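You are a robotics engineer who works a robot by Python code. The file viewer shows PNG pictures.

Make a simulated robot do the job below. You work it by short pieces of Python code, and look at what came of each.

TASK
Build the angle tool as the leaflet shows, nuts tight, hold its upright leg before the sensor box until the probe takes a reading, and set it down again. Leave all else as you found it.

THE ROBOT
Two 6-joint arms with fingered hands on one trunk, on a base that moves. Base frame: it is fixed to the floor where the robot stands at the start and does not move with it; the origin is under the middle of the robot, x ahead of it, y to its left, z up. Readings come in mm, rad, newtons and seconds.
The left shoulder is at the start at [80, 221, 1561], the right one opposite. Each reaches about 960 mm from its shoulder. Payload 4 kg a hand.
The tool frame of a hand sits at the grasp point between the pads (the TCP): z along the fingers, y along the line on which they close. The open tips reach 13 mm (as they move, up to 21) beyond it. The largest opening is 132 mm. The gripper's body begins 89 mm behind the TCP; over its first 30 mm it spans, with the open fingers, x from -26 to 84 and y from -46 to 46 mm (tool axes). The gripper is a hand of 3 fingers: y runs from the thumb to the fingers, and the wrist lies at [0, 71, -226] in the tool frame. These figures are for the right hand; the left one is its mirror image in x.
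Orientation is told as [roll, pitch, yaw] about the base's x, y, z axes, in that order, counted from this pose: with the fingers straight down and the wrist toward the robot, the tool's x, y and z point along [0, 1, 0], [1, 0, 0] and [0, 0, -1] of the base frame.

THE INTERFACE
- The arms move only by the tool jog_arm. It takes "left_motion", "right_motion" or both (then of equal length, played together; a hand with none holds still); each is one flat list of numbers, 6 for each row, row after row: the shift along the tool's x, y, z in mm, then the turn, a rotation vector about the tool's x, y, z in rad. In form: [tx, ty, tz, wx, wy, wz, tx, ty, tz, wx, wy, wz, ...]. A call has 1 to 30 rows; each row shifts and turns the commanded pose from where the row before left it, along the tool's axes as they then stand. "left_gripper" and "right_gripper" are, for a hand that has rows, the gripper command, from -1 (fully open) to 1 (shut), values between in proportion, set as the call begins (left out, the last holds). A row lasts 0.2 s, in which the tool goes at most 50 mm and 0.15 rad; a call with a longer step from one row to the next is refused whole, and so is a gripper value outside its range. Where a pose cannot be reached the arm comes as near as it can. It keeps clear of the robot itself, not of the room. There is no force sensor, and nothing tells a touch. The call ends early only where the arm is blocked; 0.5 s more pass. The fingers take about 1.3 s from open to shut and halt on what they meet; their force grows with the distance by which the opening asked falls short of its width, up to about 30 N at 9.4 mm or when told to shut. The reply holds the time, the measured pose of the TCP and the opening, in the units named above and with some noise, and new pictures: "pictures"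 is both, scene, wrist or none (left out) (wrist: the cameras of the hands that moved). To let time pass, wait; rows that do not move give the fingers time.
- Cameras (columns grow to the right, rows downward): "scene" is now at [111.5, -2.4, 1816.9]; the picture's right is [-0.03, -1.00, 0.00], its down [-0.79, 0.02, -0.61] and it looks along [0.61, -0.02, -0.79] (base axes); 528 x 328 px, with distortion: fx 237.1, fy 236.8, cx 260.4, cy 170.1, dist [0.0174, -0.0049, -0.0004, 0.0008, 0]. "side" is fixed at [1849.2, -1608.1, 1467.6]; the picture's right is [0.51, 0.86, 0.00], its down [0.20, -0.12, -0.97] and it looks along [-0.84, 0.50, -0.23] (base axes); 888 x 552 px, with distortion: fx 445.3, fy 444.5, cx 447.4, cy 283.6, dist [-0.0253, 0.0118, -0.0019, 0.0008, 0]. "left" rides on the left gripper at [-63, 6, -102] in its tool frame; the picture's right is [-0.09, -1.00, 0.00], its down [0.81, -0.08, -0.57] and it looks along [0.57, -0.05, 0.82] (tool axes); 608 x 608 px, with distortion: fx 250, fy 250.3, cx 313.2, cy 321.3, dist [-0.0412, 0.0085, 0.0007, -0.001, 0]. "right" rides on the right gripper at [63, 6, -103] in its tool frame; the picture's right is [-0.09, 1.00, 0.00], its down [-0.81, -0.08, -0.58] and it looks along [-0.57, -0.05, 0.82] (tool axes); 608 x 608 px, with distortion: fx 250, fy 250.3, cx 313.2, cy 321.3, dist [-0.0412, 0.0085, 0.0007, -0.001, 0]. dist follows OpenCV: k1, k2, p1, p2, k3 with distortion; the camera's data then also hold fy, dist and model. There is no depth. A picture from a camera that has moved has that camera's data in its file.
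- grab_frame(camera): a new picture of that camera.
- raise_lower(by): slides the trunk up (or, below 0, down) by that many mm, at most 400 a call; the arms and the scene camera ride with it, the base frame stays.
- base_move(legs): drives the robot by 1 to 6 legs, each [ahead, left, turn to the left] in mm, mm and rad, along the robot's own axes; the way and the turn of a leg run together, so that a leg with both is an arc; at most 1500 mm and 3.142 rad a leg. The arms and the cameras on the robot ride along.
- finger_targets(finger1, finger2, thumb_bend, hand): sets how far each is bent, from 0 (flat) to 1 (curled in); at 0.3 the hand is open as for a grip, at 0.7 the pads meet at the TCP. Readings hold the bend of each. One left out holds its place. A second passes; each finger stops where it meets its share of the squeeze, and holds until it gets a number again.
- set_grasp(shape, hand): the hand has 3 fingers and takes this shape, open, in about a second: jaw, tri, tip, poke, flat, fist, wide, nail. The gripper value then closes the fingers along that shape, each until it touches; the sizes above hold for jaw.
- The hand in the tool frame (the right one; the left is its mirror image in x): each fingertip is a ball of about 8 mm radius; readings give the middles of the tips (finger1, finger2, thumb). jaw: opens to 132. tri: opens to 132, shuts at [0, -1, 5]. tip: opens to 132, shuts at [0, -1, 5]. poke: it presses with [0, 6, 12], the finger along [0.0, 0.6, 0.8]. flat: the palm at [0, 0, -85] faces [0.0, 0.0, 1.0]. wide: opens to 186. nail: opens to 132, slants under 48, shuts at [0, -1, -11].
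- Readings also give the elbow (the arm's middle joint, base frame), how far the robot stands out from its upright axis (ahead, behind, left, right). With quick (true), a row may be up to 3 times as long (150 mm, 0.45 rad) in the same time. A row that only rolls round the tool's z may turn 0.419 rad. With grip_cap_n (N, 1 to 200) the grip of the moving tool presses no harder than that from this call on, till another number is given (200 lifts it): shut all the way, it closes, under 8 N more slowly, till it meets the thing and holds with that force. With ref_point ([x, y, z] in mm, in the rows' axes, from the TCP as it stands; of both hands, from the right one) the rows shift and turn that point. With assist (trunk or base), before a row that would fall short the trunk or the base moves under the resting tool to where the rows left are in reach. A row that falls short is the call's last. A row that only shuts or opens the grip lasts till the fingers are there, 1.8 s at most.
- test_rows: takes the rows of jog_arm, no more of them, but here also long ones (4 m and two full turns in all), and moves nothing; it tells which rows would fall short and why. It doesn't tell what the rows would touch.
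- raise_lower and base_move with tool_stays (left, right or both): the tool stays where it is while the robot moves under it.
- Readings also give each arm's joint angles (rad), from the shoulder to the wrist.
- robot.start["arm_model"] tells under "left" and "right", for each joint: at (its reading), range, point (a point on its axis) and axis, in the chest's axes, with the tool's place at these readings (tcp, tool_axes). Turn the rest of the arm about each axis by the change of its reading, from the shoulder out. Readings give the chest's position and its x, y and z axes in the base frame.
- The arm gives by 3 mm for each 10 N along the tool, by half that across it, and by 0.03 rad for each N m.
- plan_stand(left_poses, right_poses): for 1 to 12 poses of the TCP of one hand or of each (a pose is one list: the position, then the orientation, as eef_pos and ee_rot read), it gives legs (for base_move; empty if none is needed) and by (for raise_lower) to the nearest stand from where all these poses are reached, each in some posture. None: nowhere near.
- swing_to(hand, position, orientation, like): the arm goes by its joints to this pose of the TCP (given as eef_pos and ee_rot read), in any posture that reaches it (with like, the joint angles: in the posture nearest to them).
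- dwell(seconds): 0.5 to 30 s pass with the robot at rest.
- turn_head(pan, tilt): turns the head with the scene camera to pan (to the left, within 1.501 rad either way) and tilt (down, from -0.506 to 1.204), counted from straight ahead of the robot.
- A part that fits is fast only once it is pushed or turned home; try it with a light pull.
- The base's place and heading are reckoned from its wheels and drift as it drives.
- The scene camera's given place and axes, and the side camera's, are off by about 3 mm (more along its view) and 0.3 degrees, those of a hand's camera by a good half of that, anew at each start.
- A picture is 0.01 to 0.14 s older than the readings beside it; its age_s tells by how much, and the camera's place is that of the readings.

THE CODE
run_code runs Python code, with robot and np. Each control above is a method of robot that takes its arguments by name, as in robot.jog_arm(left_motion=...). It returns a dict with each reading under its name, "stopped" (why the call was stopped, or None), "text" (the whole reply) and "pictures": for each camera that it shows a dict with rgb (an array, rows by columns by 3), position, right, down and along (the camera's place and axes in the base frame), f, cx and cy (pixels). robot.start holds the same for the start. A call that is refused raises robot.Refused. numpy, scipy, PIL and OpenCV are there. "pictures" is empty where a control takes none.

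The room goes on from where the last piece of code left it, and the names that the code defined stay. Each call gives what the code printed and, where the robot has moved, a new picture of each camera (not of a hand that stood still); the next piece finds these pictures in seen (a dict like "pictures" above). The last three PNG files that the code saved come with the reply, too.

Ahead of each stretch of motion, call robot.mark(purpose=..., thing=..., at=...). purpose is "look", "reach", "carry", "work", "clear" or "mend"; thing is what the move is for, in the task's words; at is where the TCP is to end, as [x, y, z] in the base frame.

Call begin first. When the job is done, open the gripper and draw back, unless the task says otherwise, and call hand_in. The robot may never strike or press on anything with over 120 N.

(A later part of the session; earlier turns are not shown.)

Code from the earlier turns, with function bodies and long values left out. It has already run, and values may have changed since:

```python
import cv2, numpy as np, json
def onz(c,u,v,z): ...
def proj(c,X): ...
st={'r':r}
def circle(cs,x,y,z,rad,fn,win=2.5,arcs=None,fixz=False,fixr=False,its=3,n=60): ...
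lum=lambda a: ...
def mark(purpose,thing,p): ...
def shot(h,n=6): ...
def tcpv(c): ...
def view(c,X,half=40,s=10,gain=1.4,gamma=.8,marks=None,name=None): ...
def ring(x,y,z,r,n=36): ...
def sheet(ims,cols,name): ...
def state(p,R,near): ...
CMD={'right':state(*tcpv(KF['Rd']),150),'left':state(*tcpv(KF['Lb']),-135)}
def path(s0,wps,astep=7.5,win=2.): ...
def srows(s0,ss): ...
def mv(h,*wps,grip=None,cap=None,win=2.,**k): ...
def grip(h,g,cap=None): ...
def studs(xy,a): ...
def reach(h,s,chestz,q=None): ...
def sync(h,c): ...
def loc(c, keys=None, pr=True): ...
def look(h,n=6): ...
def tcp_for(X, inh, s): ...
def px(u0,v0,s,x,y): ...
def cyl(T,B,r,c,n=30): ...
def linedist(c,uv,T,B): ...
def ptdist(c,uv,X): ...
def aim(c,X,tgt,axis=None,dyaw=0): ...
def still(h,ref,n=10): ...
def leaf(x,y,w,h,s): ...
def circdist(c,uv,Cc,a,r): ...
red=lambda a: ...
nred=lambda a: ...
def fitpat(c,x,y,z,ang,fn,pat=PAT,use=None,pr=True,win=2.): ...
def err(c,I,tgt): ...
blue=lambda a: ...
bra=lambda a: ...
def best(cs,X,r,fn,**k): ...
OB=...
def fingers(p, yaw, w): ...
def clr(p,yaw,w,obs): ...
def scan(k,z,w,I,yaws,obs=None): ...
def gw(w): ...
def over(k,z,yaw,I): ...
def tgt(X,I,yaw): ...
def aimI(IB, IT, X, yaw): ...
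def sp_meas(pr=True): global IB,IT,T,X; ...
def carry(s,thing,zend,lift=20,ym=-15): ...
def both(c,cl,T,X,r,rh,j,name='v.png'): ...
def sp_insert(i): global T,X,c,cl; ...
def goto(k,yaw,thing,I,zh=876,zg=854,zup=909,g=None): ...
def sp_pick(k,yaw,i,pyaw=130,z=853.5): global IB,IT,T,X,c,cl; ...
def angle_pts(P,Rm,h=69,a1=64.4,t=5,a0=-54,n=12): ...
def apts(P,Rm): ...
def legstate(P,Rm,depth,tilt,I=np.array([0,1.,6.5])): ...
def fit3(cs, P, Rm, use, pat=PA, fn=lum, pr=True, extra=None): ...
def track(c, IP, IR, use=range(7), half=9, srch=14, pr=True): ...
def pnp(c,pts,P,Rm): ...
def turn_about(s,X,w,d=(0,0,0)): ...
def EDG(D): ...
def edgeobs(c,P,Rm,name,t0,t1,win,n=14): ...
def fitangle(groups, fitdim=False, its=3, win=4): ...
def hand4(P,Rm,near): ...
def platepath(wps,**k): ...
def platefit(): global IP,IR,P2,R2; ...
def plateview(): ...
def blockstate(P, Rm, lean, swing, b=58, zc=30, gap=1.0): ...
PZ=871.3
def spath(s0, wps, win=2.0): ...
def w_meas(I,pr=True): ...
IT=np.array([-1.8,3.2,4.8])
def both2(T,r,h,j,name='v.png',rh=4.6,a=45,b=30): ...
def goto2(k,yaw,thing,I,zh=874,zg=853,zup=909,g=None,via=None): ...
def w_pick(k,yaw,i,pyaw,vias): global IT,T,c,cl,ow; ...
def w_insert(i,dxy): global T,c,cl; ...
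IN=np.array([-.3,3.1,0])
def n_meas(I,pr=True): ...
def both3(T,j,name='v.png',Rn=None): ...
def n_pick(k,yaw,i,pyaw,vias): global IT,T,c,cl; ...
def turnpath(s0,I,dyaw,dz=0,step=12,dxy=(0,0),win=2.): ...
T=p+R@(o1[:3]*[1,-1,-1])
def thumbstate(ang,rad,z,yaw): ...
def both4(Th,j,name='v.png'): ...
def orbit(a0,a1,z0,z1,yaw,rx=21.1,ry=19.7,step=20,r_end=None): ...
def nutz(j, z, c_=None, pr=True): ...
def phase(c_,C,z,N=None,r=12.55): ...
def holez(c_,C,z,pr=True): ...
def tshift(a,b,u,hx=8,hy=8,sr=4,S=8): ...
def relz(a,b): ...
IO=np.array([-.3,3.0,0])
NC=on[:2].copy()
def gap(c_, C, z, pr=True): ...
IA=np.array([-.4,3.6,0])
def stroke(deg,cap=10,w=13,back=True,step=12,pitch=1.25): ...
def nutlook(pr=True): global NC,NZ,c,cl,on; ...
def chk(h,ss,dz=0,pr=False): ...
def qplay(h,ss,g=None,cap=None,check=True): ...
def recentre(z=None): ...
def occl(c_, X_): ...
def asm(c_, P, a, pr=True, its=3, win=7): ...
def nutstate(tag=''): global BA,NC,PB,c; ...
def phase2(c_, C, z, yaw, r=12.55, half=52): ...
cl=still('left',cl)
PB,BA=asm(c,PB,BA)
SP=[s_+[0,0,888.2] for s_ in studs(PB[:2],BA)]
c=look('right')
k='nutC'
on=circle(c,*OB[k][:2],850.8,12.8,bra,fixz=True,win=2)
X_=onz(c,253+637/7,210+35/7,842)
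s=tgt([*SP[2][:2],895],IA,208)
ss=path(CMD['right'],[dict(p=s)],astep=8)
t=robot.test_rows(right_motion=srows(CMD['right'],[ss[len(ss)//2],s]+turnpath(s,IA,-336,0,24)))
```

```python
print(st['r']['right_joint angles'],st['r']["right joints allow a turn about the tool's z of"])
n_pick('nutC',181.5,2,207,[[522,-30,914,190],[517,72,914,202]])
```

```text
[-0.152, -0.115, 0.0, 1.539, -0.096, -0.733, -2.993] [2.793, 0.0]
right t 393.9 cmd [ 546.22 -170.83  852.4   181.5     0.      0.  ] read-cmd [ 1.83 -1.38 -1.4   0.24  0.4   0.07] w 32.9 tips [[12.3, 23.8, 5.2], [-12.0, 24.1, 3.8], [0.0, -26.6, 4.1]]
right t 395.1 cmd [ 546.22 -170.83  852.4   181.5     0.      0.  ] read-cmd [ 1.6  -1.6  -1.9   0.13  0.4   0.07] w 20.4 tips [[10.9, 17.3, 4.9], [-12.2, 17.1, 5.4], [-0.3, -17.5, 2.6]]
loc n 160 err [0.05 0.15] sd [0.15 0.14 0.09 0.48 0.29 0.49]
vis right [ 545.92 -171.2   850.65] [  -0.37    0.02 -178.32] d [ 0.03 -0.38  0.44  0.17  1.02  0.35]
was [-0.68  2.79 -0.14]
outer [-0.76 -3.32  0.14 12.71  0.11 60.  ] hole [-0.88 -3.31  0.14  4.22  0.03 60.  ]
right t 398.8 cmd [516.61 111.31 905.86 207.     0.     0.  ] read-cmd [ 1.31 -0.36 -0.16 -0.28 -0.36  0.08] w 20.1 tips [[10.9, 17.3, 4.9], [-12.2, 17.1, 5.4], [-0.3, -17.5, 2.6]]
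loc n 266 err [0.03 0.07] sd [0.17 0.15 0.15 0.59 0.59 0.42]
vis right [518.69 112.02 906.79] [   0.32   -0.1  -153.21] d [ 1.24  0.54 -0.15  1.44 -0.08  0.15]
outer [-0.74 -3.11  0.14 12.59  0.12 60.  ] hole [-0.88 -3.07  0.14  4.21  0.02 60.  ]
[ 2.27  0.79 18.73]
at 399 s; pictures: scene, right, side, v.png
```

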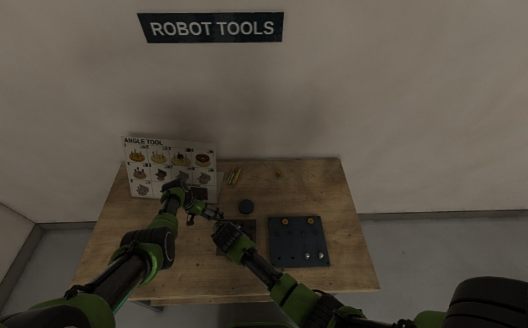

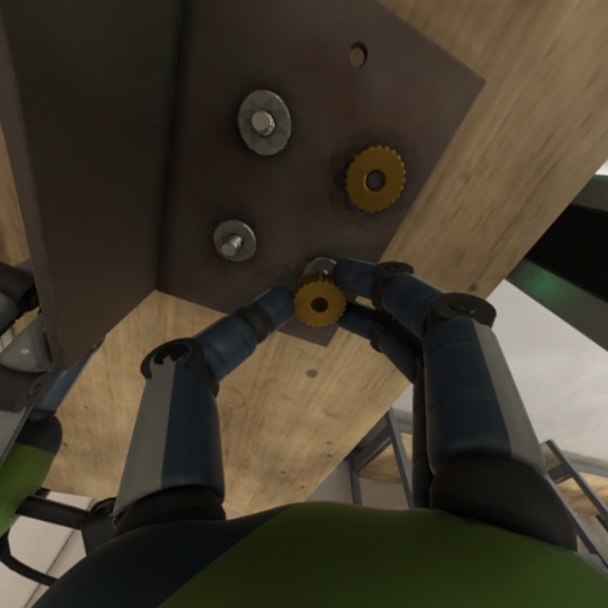

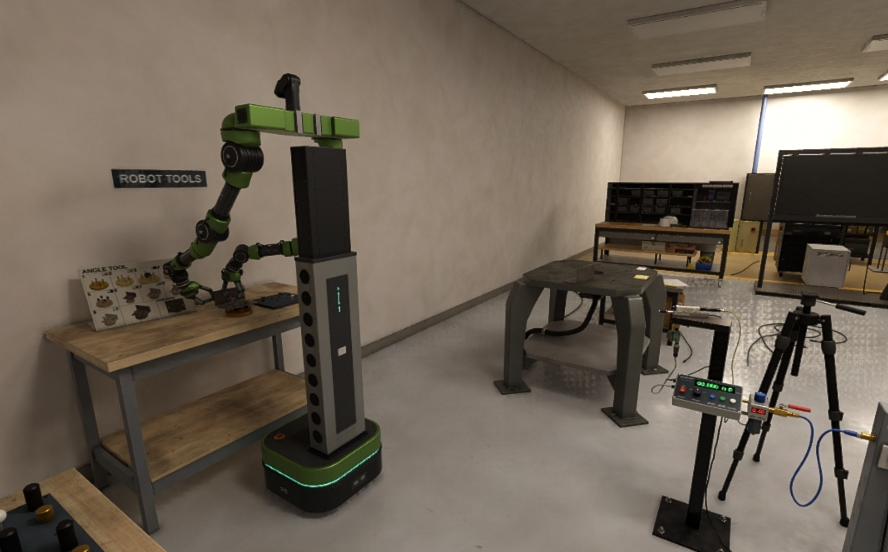

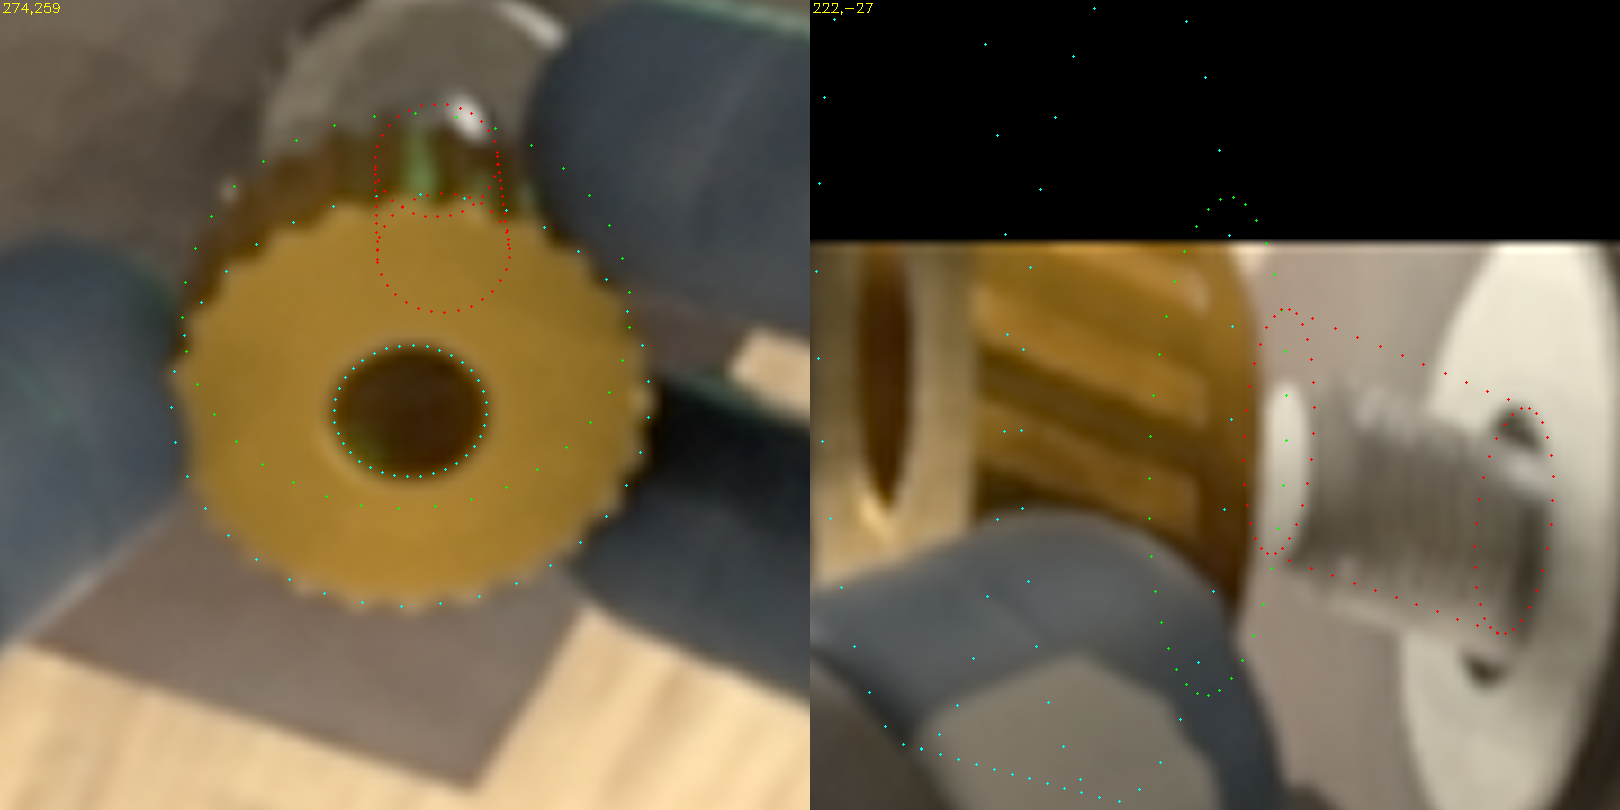

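```python
PB,BA=asm(c,PB,BA);SP=[s_+[0,0,888.2] for s_ in studs(PB[:2],BA)];print(SP,T-SP[2])
print('nut3',circle(c,*NC,890.2,12.6,bra,fixz=True,win=2))
print('T px',proj(cl,T),'seen',222+(885-810)/9-.5,-27+372/9-.5,' stud px',proj(cl,SP[2]),'seen',222+(1285-810)/9-.5,-27+470/9-.5)
print('per mm x',proj(cl,T+[1,0,0])-proj(cl,T),'y',proj(cl,T+[0,1,0])-proj(cl,T))
sheet([view(c,SP[j],half=30,s=9,gain=1.8,gamma=.75,marks=[(cyl(SP[j],np.r_[SP[j][:2],875],4,c),(255,0,0))]) for j in (0,1,3)]+[view(cl,SP[j],half=30,s=9,gain=1.8,gamma=.75,marks=[(cyl(SP[j],np.r_[SP[j][:2],875],4,cl),(255,0,0))]) for j in (0,1,3)],3,'a.png')
```

```text
plate [539.1   81.51 871.3 ] yaw -2.05 n 28 res 0.31
[array([566.08, 108.56, 888.2 ]), array([564.08,  52.6 , 888.2 ]), array([514.12, 110.42, 888.2 ]), array([512.11,  54.46, 888.2 ])] [ 1.46  0.85 18.73]
nut3 [512.42  54.62 890.2   12.51   0.13  60.  ]
T px [232.16  11.1 ] seen 229.83333333333334 13.833333333333336  stud px [273.65  23.38] seen 274.27777777777777 24.72222222222222
per mm x [0.39 3.43] y [ 0.72 -1.66]
at 399 s; pictures: a.png
```

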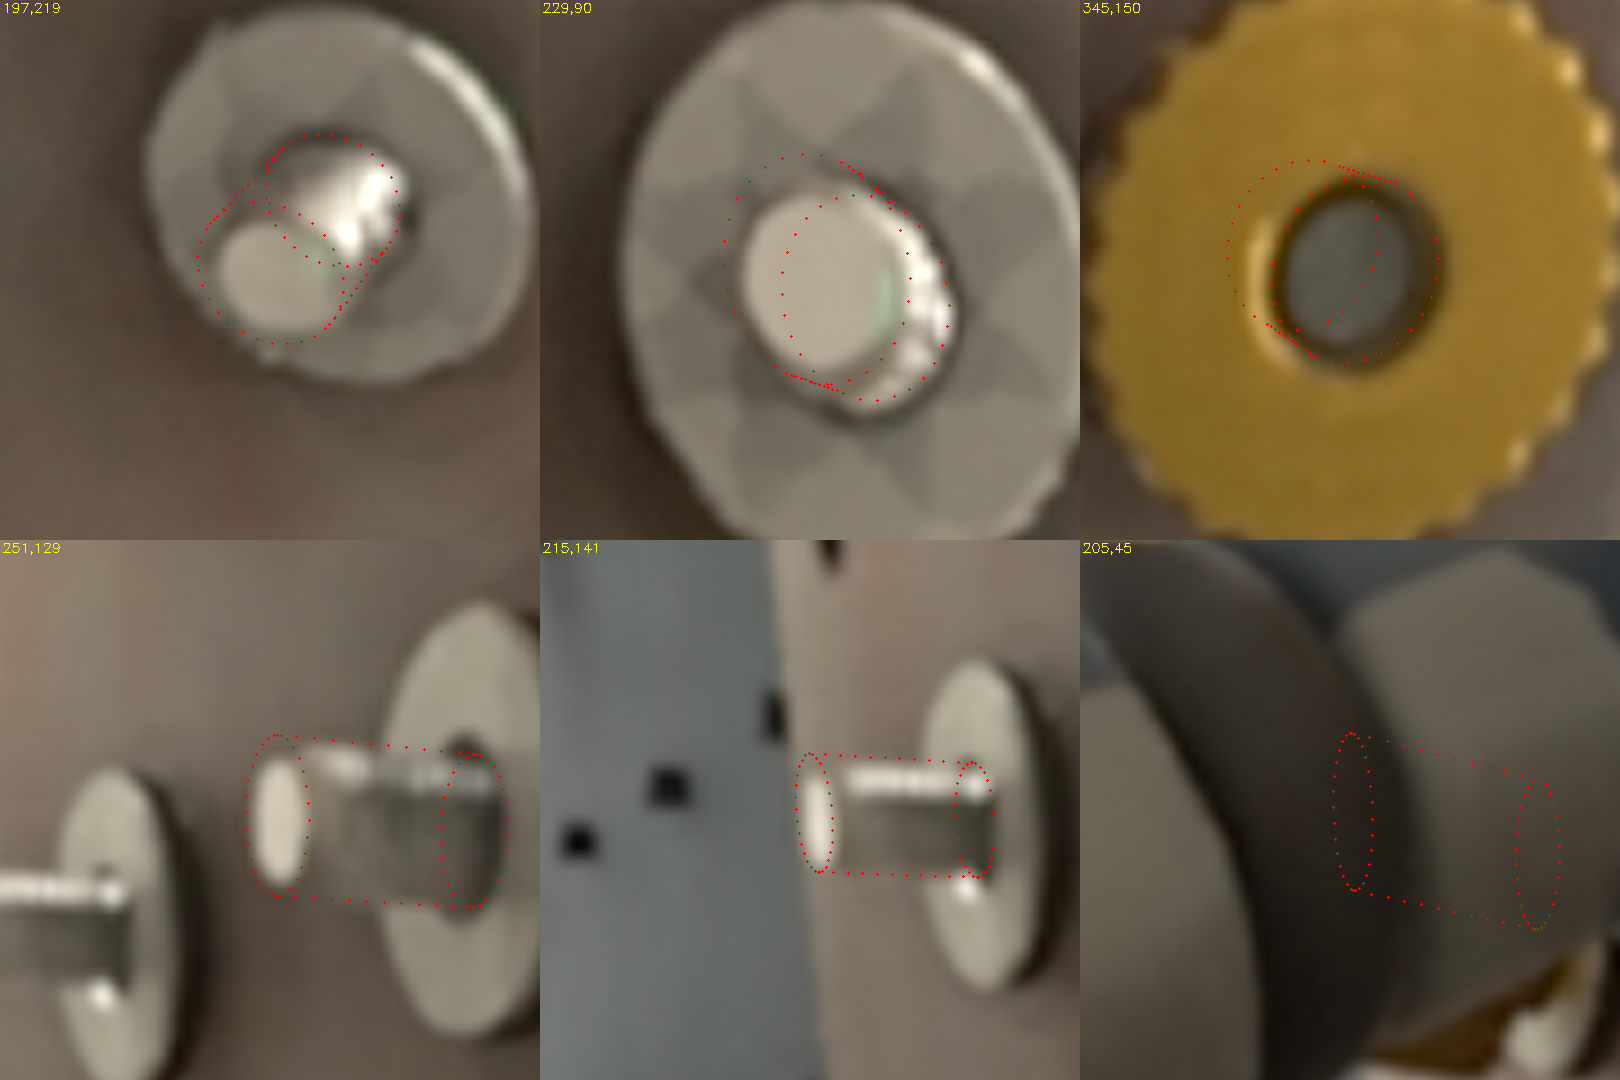

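```python
SP[2]=SP[2]+[0,.3,0];d=SP[2]-T
mv('right',dict(d=[d[0],d[1],-2.5],v=3),win=1.)
c=look('right');cl=still('left',cl);p,R=tcpv(c);o1,o2=n_meas(IT);IT=o1[:3]*[1,-1,-1];T=p+R@IT;print(T-SP[2]);both3(T,2)
```

```text
right t 399.6 cmd [515.15 110.76 903.36 207.     0.     0.  ] read-cmd [ 2.19  0.39  1.04 -0.28 -0.36  0.08] w 20.1 tips [[10.9, 17.3, 4.9], [-12.2, 17.1, 5.4], [-0.3, -17.5, 2.6]]
loc n 269 err [0.03 0.08] sd [0.17 0.14 0.14 0.57 0.57 0.41]
vis right [516.73 111.57 904.32] [   0.33   -0.12 -153.21] d [ 1.83 -0.44 -0.11  0.92 -1.32  0.26]
outer [-0.75 -3.09  0.14 12.6   0.12 60.  ] hole [-0.88 -3.07  0.14  4.21  0.03 60.  ]
[-0.48  0.12 16.26]
at 400 s; pictures: scene, side, v.png
```

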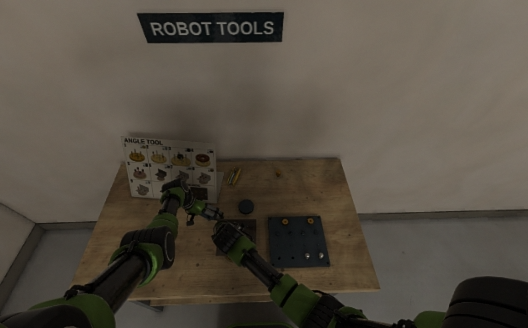

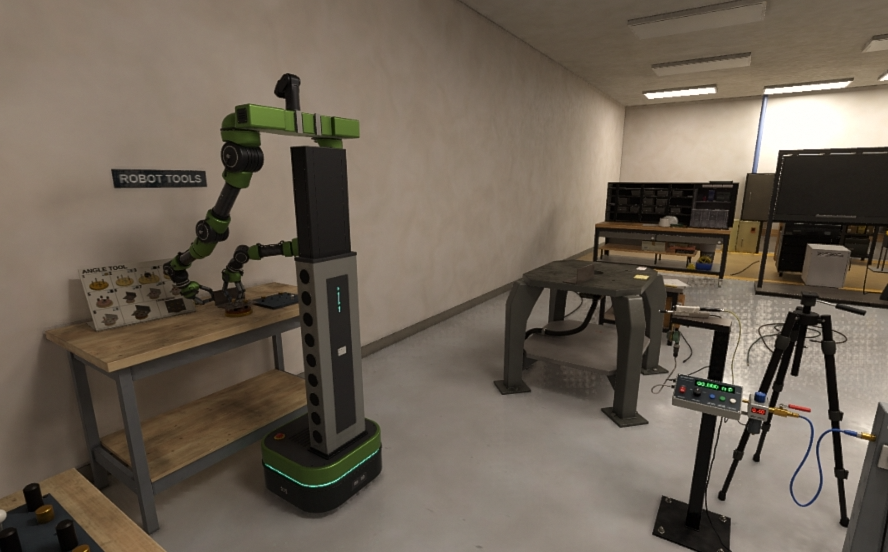

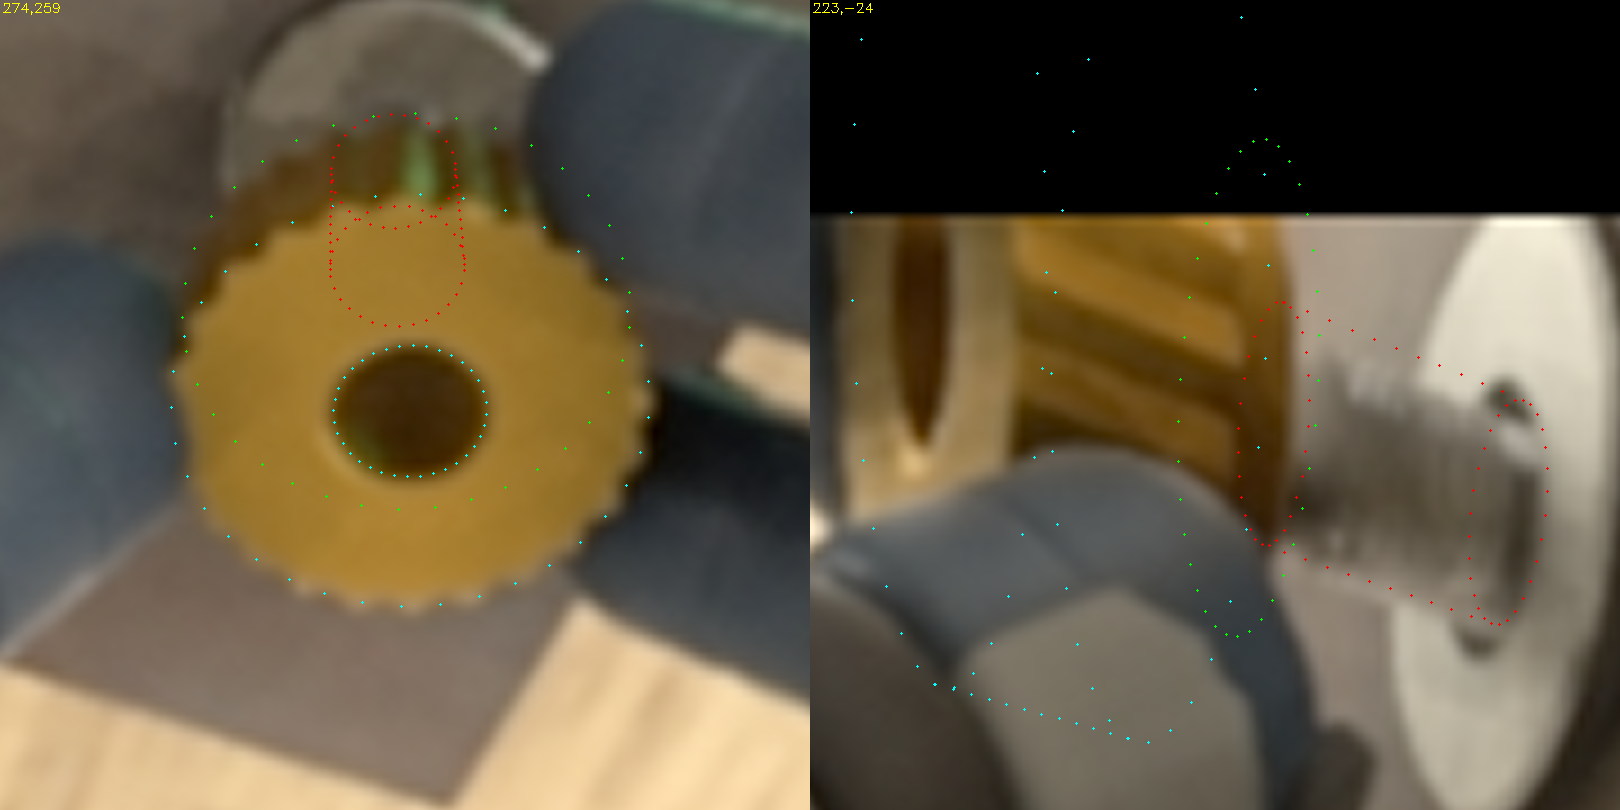

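```python
mv('right',dict(d=[0.2,0,-10.4],v=3.5),win=1.)
c=look('right');cl=still('left',cl);p,R=tcpv(c);o1,o2=n_meas(IT);IT=o1[:3]*[1,-1,-1];T=p+R@IT;print(T-SP[2]);both3(T,2)
NC=SP[2][:2].copy();NZ=894.4;print(gap(cl,NC,NZ))
```

```text
right t 400.9 cmd [515.35 110.76 892.96 207.     0.     0.  ] read-cmd [ 2.   -0.64 -0.16 -0.28 -0.36  0.08] w 20.0 tips [[12.5, 15.9, 3.6], [-12.2, 17.1, 5.4], [0.6, -18.3, 3.3]]
loc n 259 err [0.03 0.07] sd [0.14 0.14 0.15 0.57 0.5  0.42]
vis right [516.62 111.11 893.65] [   0.29   -0.15 -153.2 ] d [ 0.62 -0.4  -0.71  2.51 -0.79 -0.68]
outer [-0.88 -2.7   0.14 12.66  0.1  60.  ] hole [-1.02 -2.67  0.14  4.21  0.03 60.  ]
[-0.31 -0.04  5.6 ]
nut top 895.21 washer 875.82  above washer 19.39 x 514.6
19.391343926896525
at 401 s; pictures: scene, right, side, v.png
```

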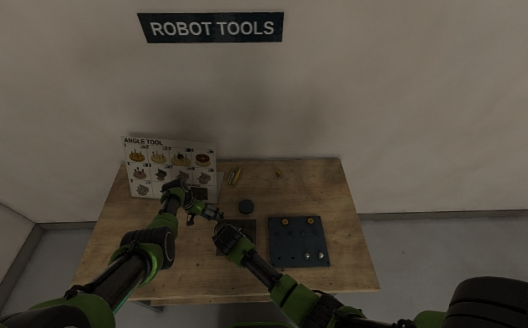

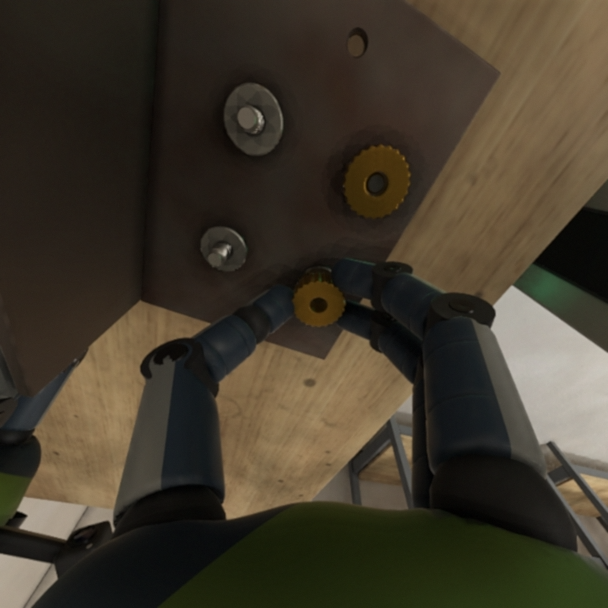

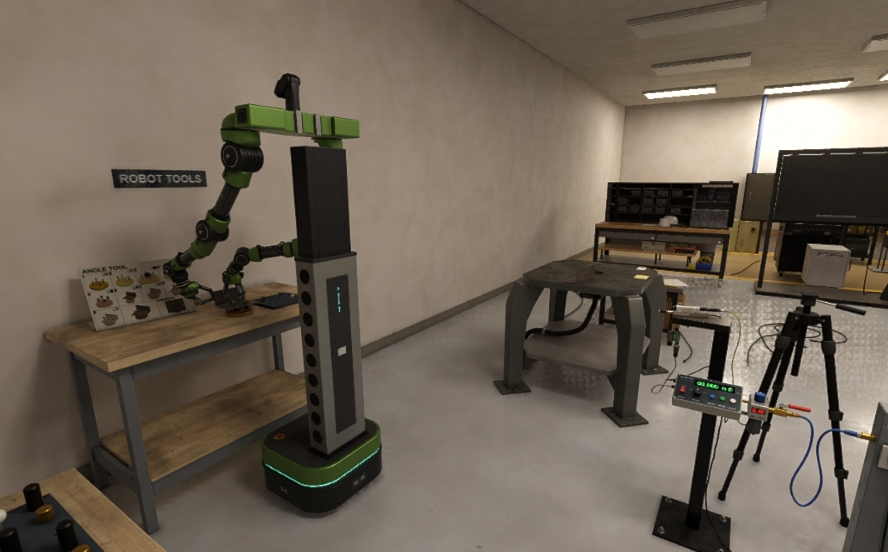

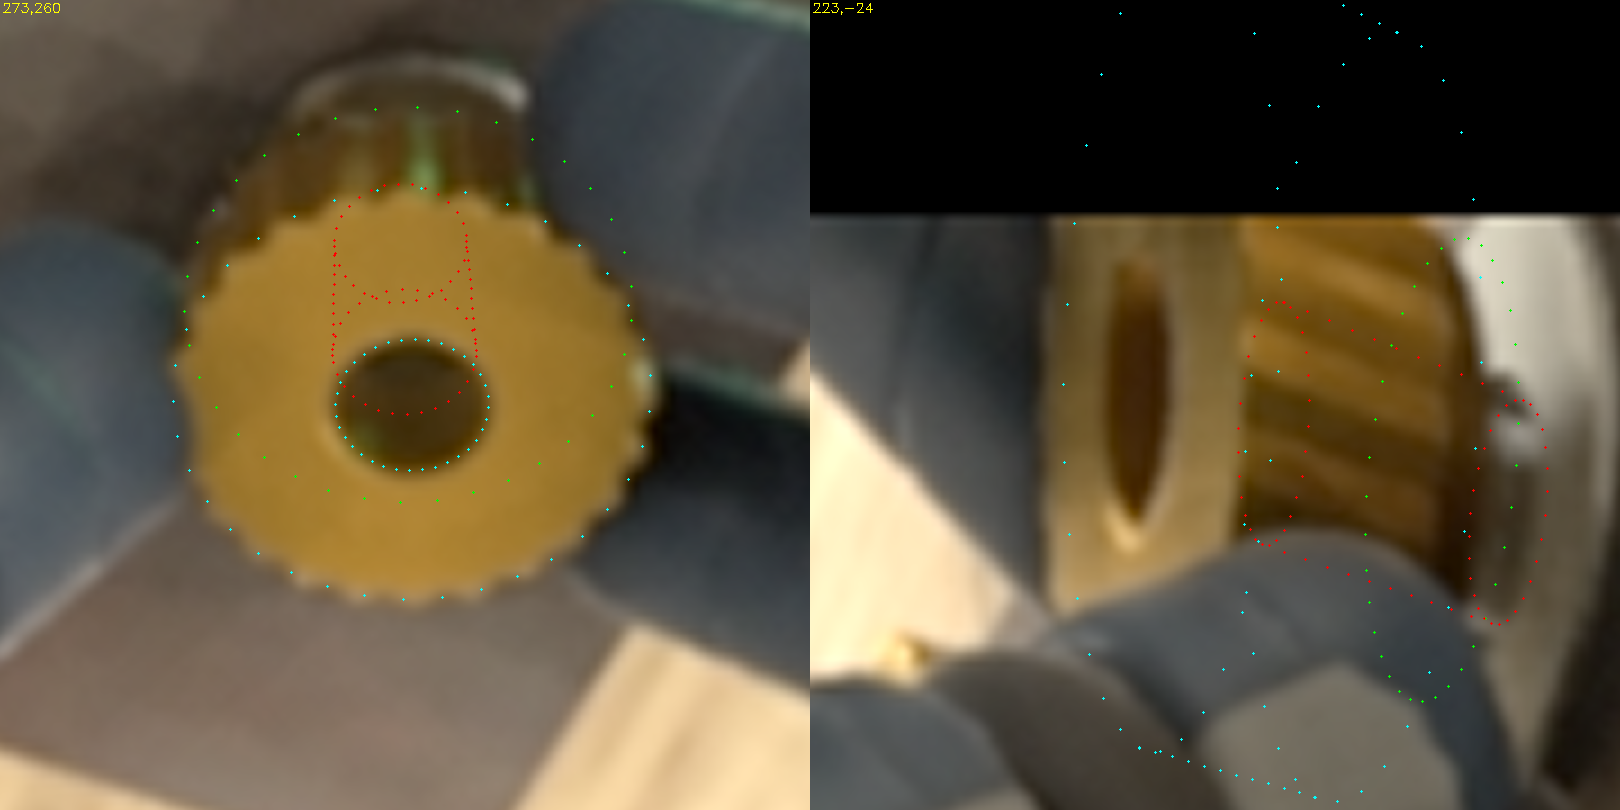

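```python
mark('work','knurled nut',[*NC,893])
qplay('right',turnpath(CMD['right'],np.array([-.6,3.1,0]),-333,-333/360*1.25+.4,12,dxy=(.6,0)))
grip('right',gw(32));qplay('right',turnpath(CMD['right'],IO,333,0,18))
g=nutlook();both3(np.r_[NC,NZ],2)
```

```text
right t 407.5 cmd [ 515.22  112.04  892.2  -126.      0.      0.  ] read-cmd [ 0.91 -1.03 -0.3  -0.18 -0.19  0.42] w 19.8 tips [[12.5, 15.9, 3.6], [-12.3, 16.0, 4.9], [-0.3, -18.3, 4.2]]
right t 408.7 cmd [ 515.22  112.04  892.2  -126.      0.      0.  ] read-cmd [ 0.98 -0.27  1.5  -0.12 -0.03  0.16] w 32.2 tips [[11.9, 23.0, 4.6], [-12.5, 23.4, 5.4], [-0.2, -24.5, 3.8]]
right t 413.6 cmd [516.03 110.88 892.2  207.     0.     0.  ] read-cmd [ 1.76  0.25  0.8   0.12 -0.28 -0.08] w 32.8 tips [[11.9, 23.0, 4.6], [-11.4, 23.7, 4.7], [-0.2, -24.5, 3.8]]
loc n 273 err [0.03 0.08] sd [0.15 0.14 0.15 0.58 0.53 0.43]
vis right [517.23 110.88 893.47] [   0.35   -0.04 -152.79] d [ 0.99  0.01  0.16  2.42 -0.47 -1.36]
nut top 893.48 washer 874.88  above washer 18.60 x 513.7
[513.86 109.91 893.7   12.54   0.08  60.  ] (np.int64(24), np.float64(10.0), np.float32(15.0)) in hand [-0.67  3.44 -0.24]
at 414 s; pictures: scene, right, side, v.png
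```

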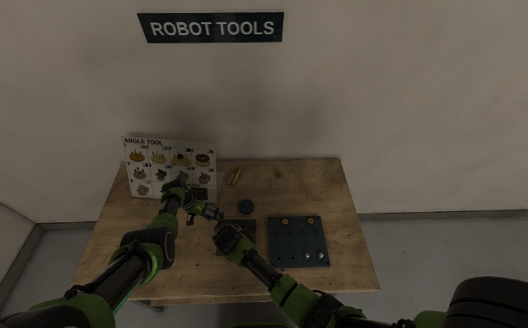

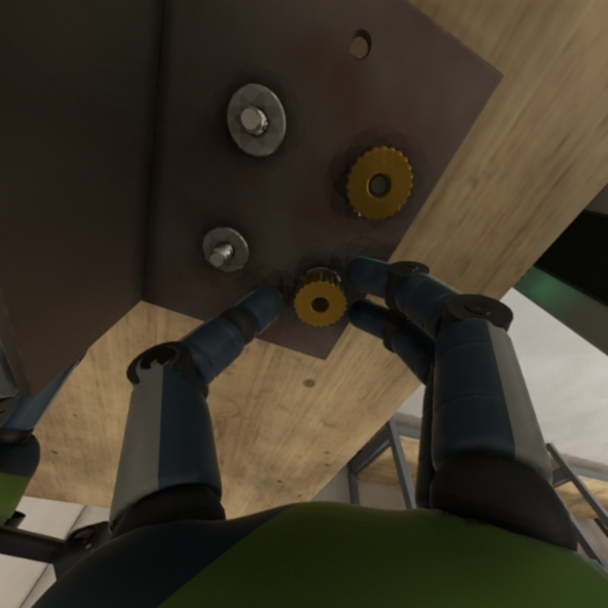

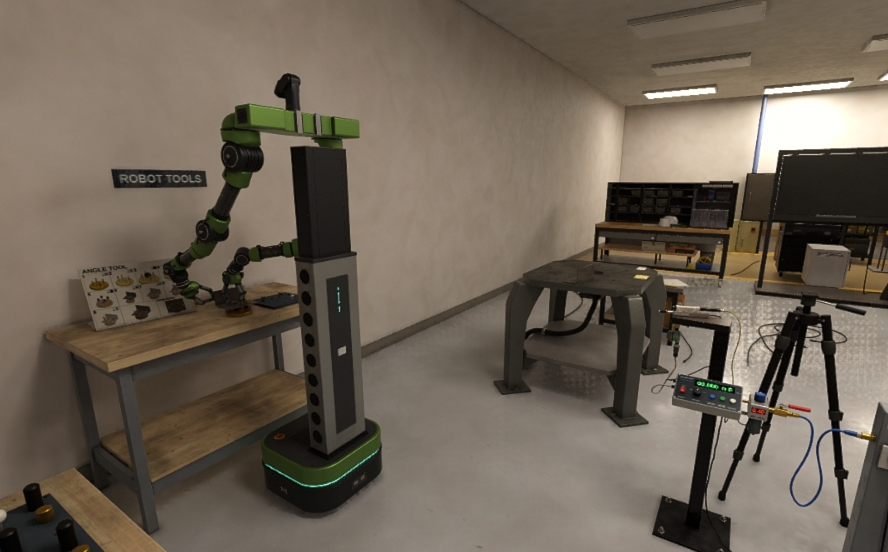

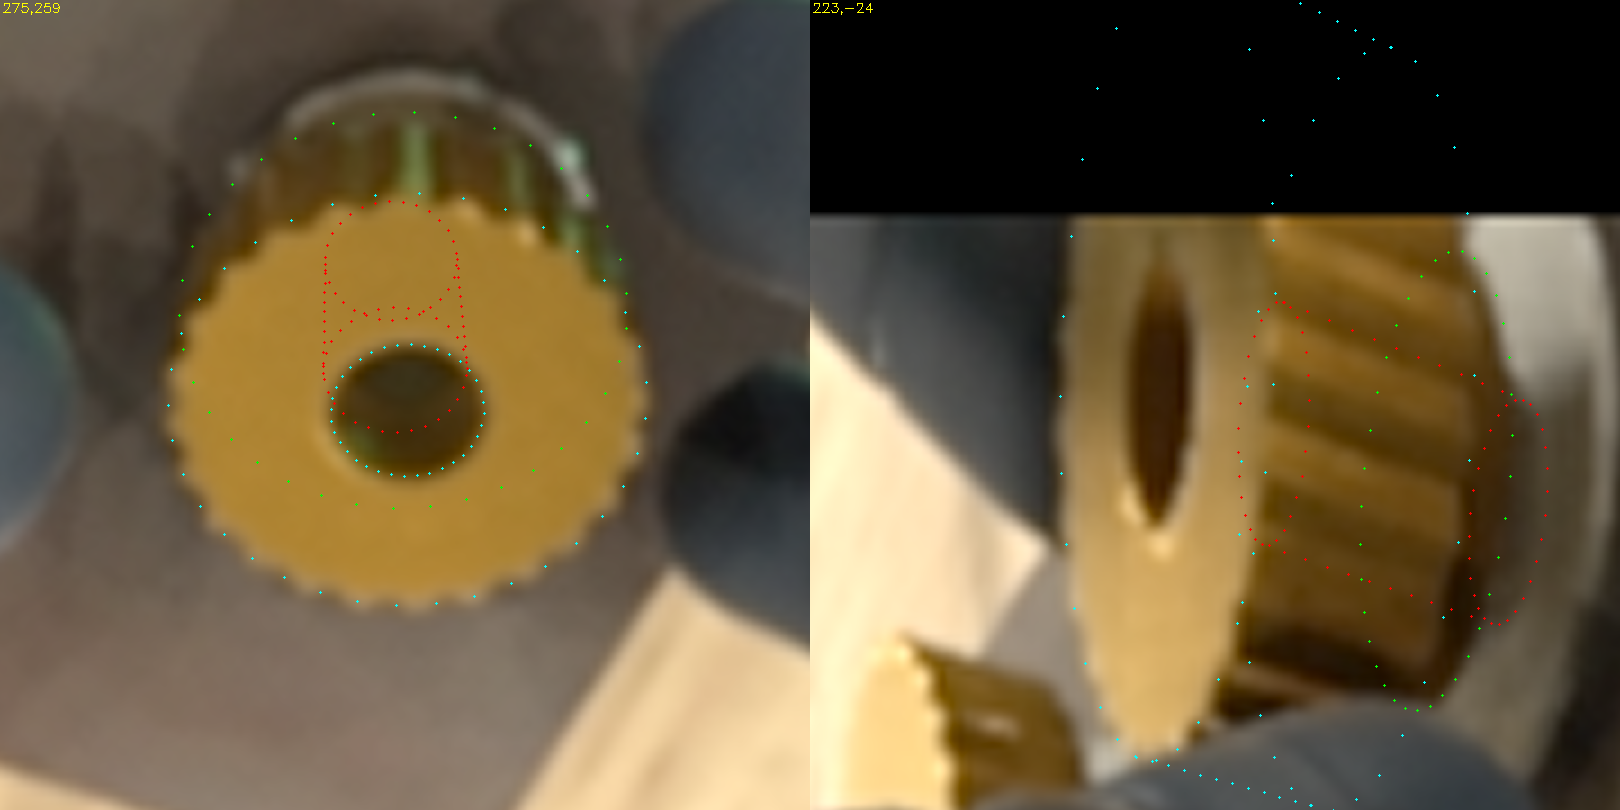

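```python
stroke(333,pitch=.5);g=nutlook()
if g>16.9:
    stroke(333,pitch=1.0);g=nutlook()
both3(np.r_[NC,NZ],2)
```

```text
right t 414.9 cmd [516.03 110.88 892.2  207.     0.     0.  ] read-cmd [ 1.62 -0.01  0.3   0.12 -0.33  0.02] w 21.3 tips [[12.4, 17.9, 5.0], [-12.4, 18.0, 4.8], [0.1, -17.4, 2.7]]
right t 421.5 cmd [ 515.08  112.28  891.74 -126.      0.      0.  ] read-cmd [ 2.92 -1.6   0.46 -0.23 -0.38  0.35] w 19.5 tips [[12.2, 16.0, 4.3], [-12.4, 18.0, 4.8], [0.1, -17.4, 2.7]]
right t 422.6 cmd [ 515.08  112.28  891.74 -126.      0.      0.  ] read-cmd [ 0.12  0.37  0.26 -0.   -0.27 -0.08] w 32.3 tips [[11.5, 23.7, 4.9], [-11.2, 24.2, 5.9], [-0.4, -23.7, 4.4]]
right t 427.5 cmd [515.88 111.13 891.74 207.     0.     0.  ] read-cmd [ 1.72 -1.6   0.56  0.35 -0.26 -0.  ] w 31.4 tips [[11.5, 23.7, 4.9], [-11.2, 24.2, 5.9], [-0.6, -25.3, 4.5]]
loc n 264 err [0.03 0.07] sd [0.14 0.14 0.16 0.59 0.51 0.43]
vis right [516.49 110.62 893.71] [   0.24   -0.04 -152.68] d [ 0.82  0.31 -0.13  1.14 -0.93  0.51]
nut top 892.19 washer 874.69  above washer 17.50 x 512.7
[513.01 109.03 892.6   12.52   0.07  60.  ] (np.int64(24), np.float64(1.4), np.float32(15.8)) in hand [-0.18  3.82  1.11]
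right t 428.7 cmd [515.88 111.13 891.74 207.     0.     0.  ] read-cmd [ 0.68 -2.06  1.26  0.3  -0.26 -0.  ] w 18.6 tips [[12.1, 17.1, 5.0], [-12.4, 17.8, 5.5], [0.2, -17.2, 4.5]]
right t 435.3 cmd [ 514.93  112.52  890.81 -126.      0.      0.  ] read-cmd [ 1.12 -1.25 -0.31  0.22  0.11  0.35] w 17.7 tips [[11.7, 16.0, 4.9], [-12.4, 17.8, 5.5], [-0.3, -15.6, 3.8]]
right t 436.5 cmd [ 514.93  112.52  890.81 -126.      0.      0.  ] read-cmd [ 0.24  0.71  1.59  0.34  0.03 -0.16] w 33.1 tips [[12.3, 25.9, 5.1], [-11.8, 23.8, 5.8], [-0.8, -23.5, 3.8]]
right t 441.4 cmd [515.73 111.37 890.81 207.     0.     0.  ] read-cmd [ 1.21 -0.12  2.79  0.41 -0.2  -0.11] w 32.8 tips [[12.3, 23.5, 4.5], [-11.8, 23.8, 5.8], [-0.8, -23.5, 3.8]]
loc n 274 err [0.03 0.08] sd [0.14 0.14 0.15 0.59 0.52 0.43]
vis right [516.49 111.61 893.79] [   0.32   -0.04 -152.5 ] d [1.2  0.9  0.24 1.11 0.37 0.22]
nut top 891.07 washer 874.65  above washer 16.42 x 512.7
[512.92 109.14 891.52  12.52   0.07  60.  ] (np.int64(24), np.float64(1.8), np.float32(13.5)) in hand [0.53 4.31 2.28]
at 441 s; pictures: scene, side, v.png
```

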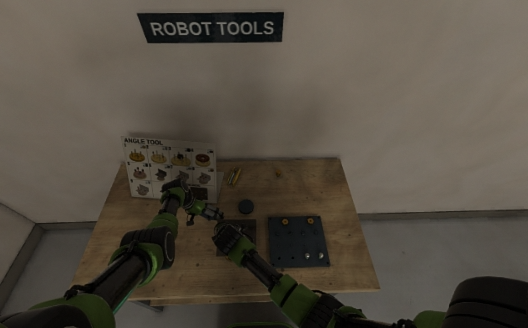

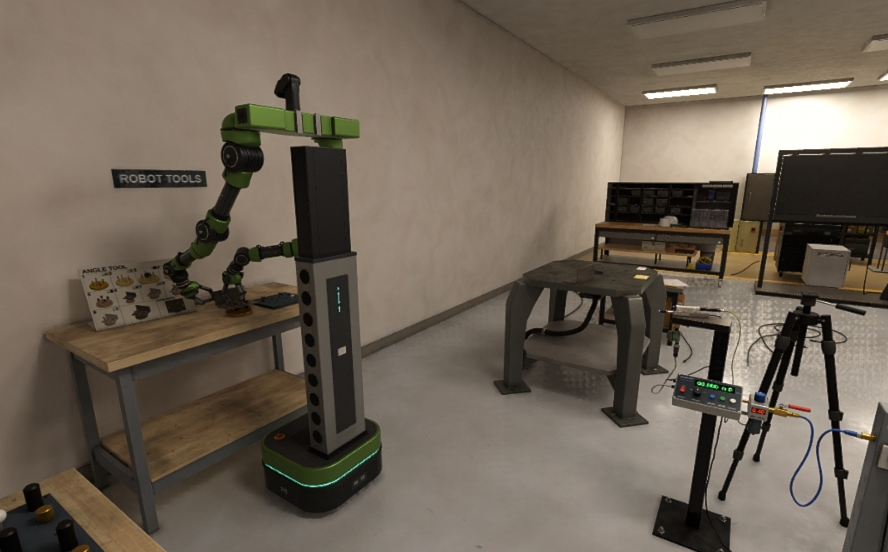

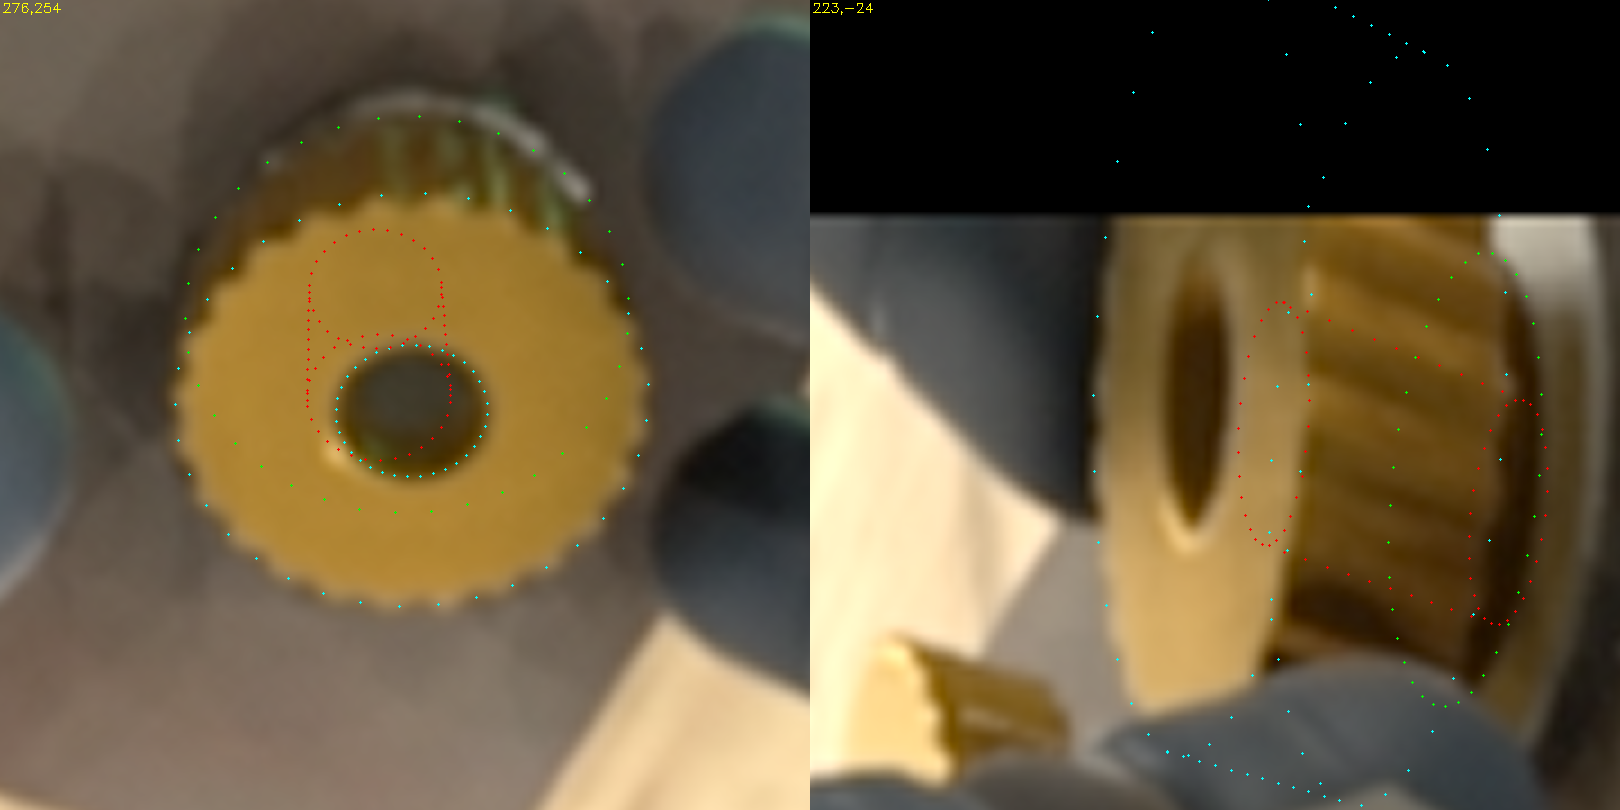

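```python
def nst(tag=''):
    global c,NC,PB,BA
    c=loc(shot('right',8),pr=False);on=circle(c,*NC,NZ,12.6,bra,fixz=True,win=3);on=circle(c,*on[:2],NZ,4.2,lum,fixz=True,win=1.5)
    try: PB,BA=asm(c,np.r_[PB[:2],PZ],BA,pr=False)
    except Exception as e: print('asm',e)
    NC=on[:2].copy();p,R=tcpv(c);y=state(p,R,CMD['right'][3])[3];ph=phase2(c,NC,NZ,y)
    print(tag,'nut',NC,'plate',PB[:2],'yaw %.2f'%BA,'hand %.1f'%y,'knurl on plate %.1f'%((ph[0]-BA)%15),'in hand %.1f'%((ph[0]-y)%15),'amp',ph[1:],'I',R.T@(on[:3]-p))
nst('open')
recentre();grip('right',gw(13),10);nst('gripped')
qplay('right',turnpath(CMD['right'],IA,-220,-220/360*1.25,12));NZ-=.76;nst('220')
cl=still('left',cl);both3(np.r_[NC,NZ],2)
try: gap(cl,NC,NZ)
except Exception as e: print(e)
```

```text
open nut [512.8  109.25] plate [538.02  80.7 ] yaw -1.37 hand 207.5 knurl on plate 3.2 in hand 4.3 amp (np.float64(1.56), np.float64(0.29)) I [0.38 4.35 2.29]
right t 442.0 cmd [516.17 110.55 892.82 207.49   0.     0.  ] read-cmd [ 0.06 -0.4  -0.12 -0.08 -0.23 -0.05] w 32.8 tips [[12.3, 23.5, 4.5], [-11.8, 23.8, 5.8], [-0.8, -23.5, 3.8]]
right t 443.3 cmd [516.17 110.55 892.82 207.49   0.     0.  ] read-cmd [ 1.71 -0.5  -0.62 -0.08 -0.23 -0.05] w 19.9 tips [[12.3, 16.1, 5.0], [-11.3, 16.9, 5.2], [0.3, -17.0, 2.7]]
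gripped nut [512.83 109.2 ] plate [538.03  80.74] yaw -1.40 hand 207.4 knurl on plate 3.0 in hand 4.2 amp (np.float64(1.64), np.float64(0.67)) I [-0.75  2.94  0.39]
right t 448.4 cmd [509.37 110.42 892.06 -12.51   0.     0.  ] read-cmd [ 2.88 -0.49 -1.66 -0.27 -0.38  0.14] w 19.7 tips [[12.3, 16.1, 5.0], [-12.0, 17.6, 4.6], [0.3, -17.0, 2.7]]
220 nut [512.5  109.34] plate [538.24  80.33] yaw -1.25 hand -12.7 knurl on plate 9.8 in hand 6.3 amp (np.float64(2.2), np.float64(1.32)) I [-0.74  3.6   1.32]
nut top 891.42 washer 876.04  above washer 15.38 x 512.6
at 448 s; pictures: scene, right, side, v.png
```

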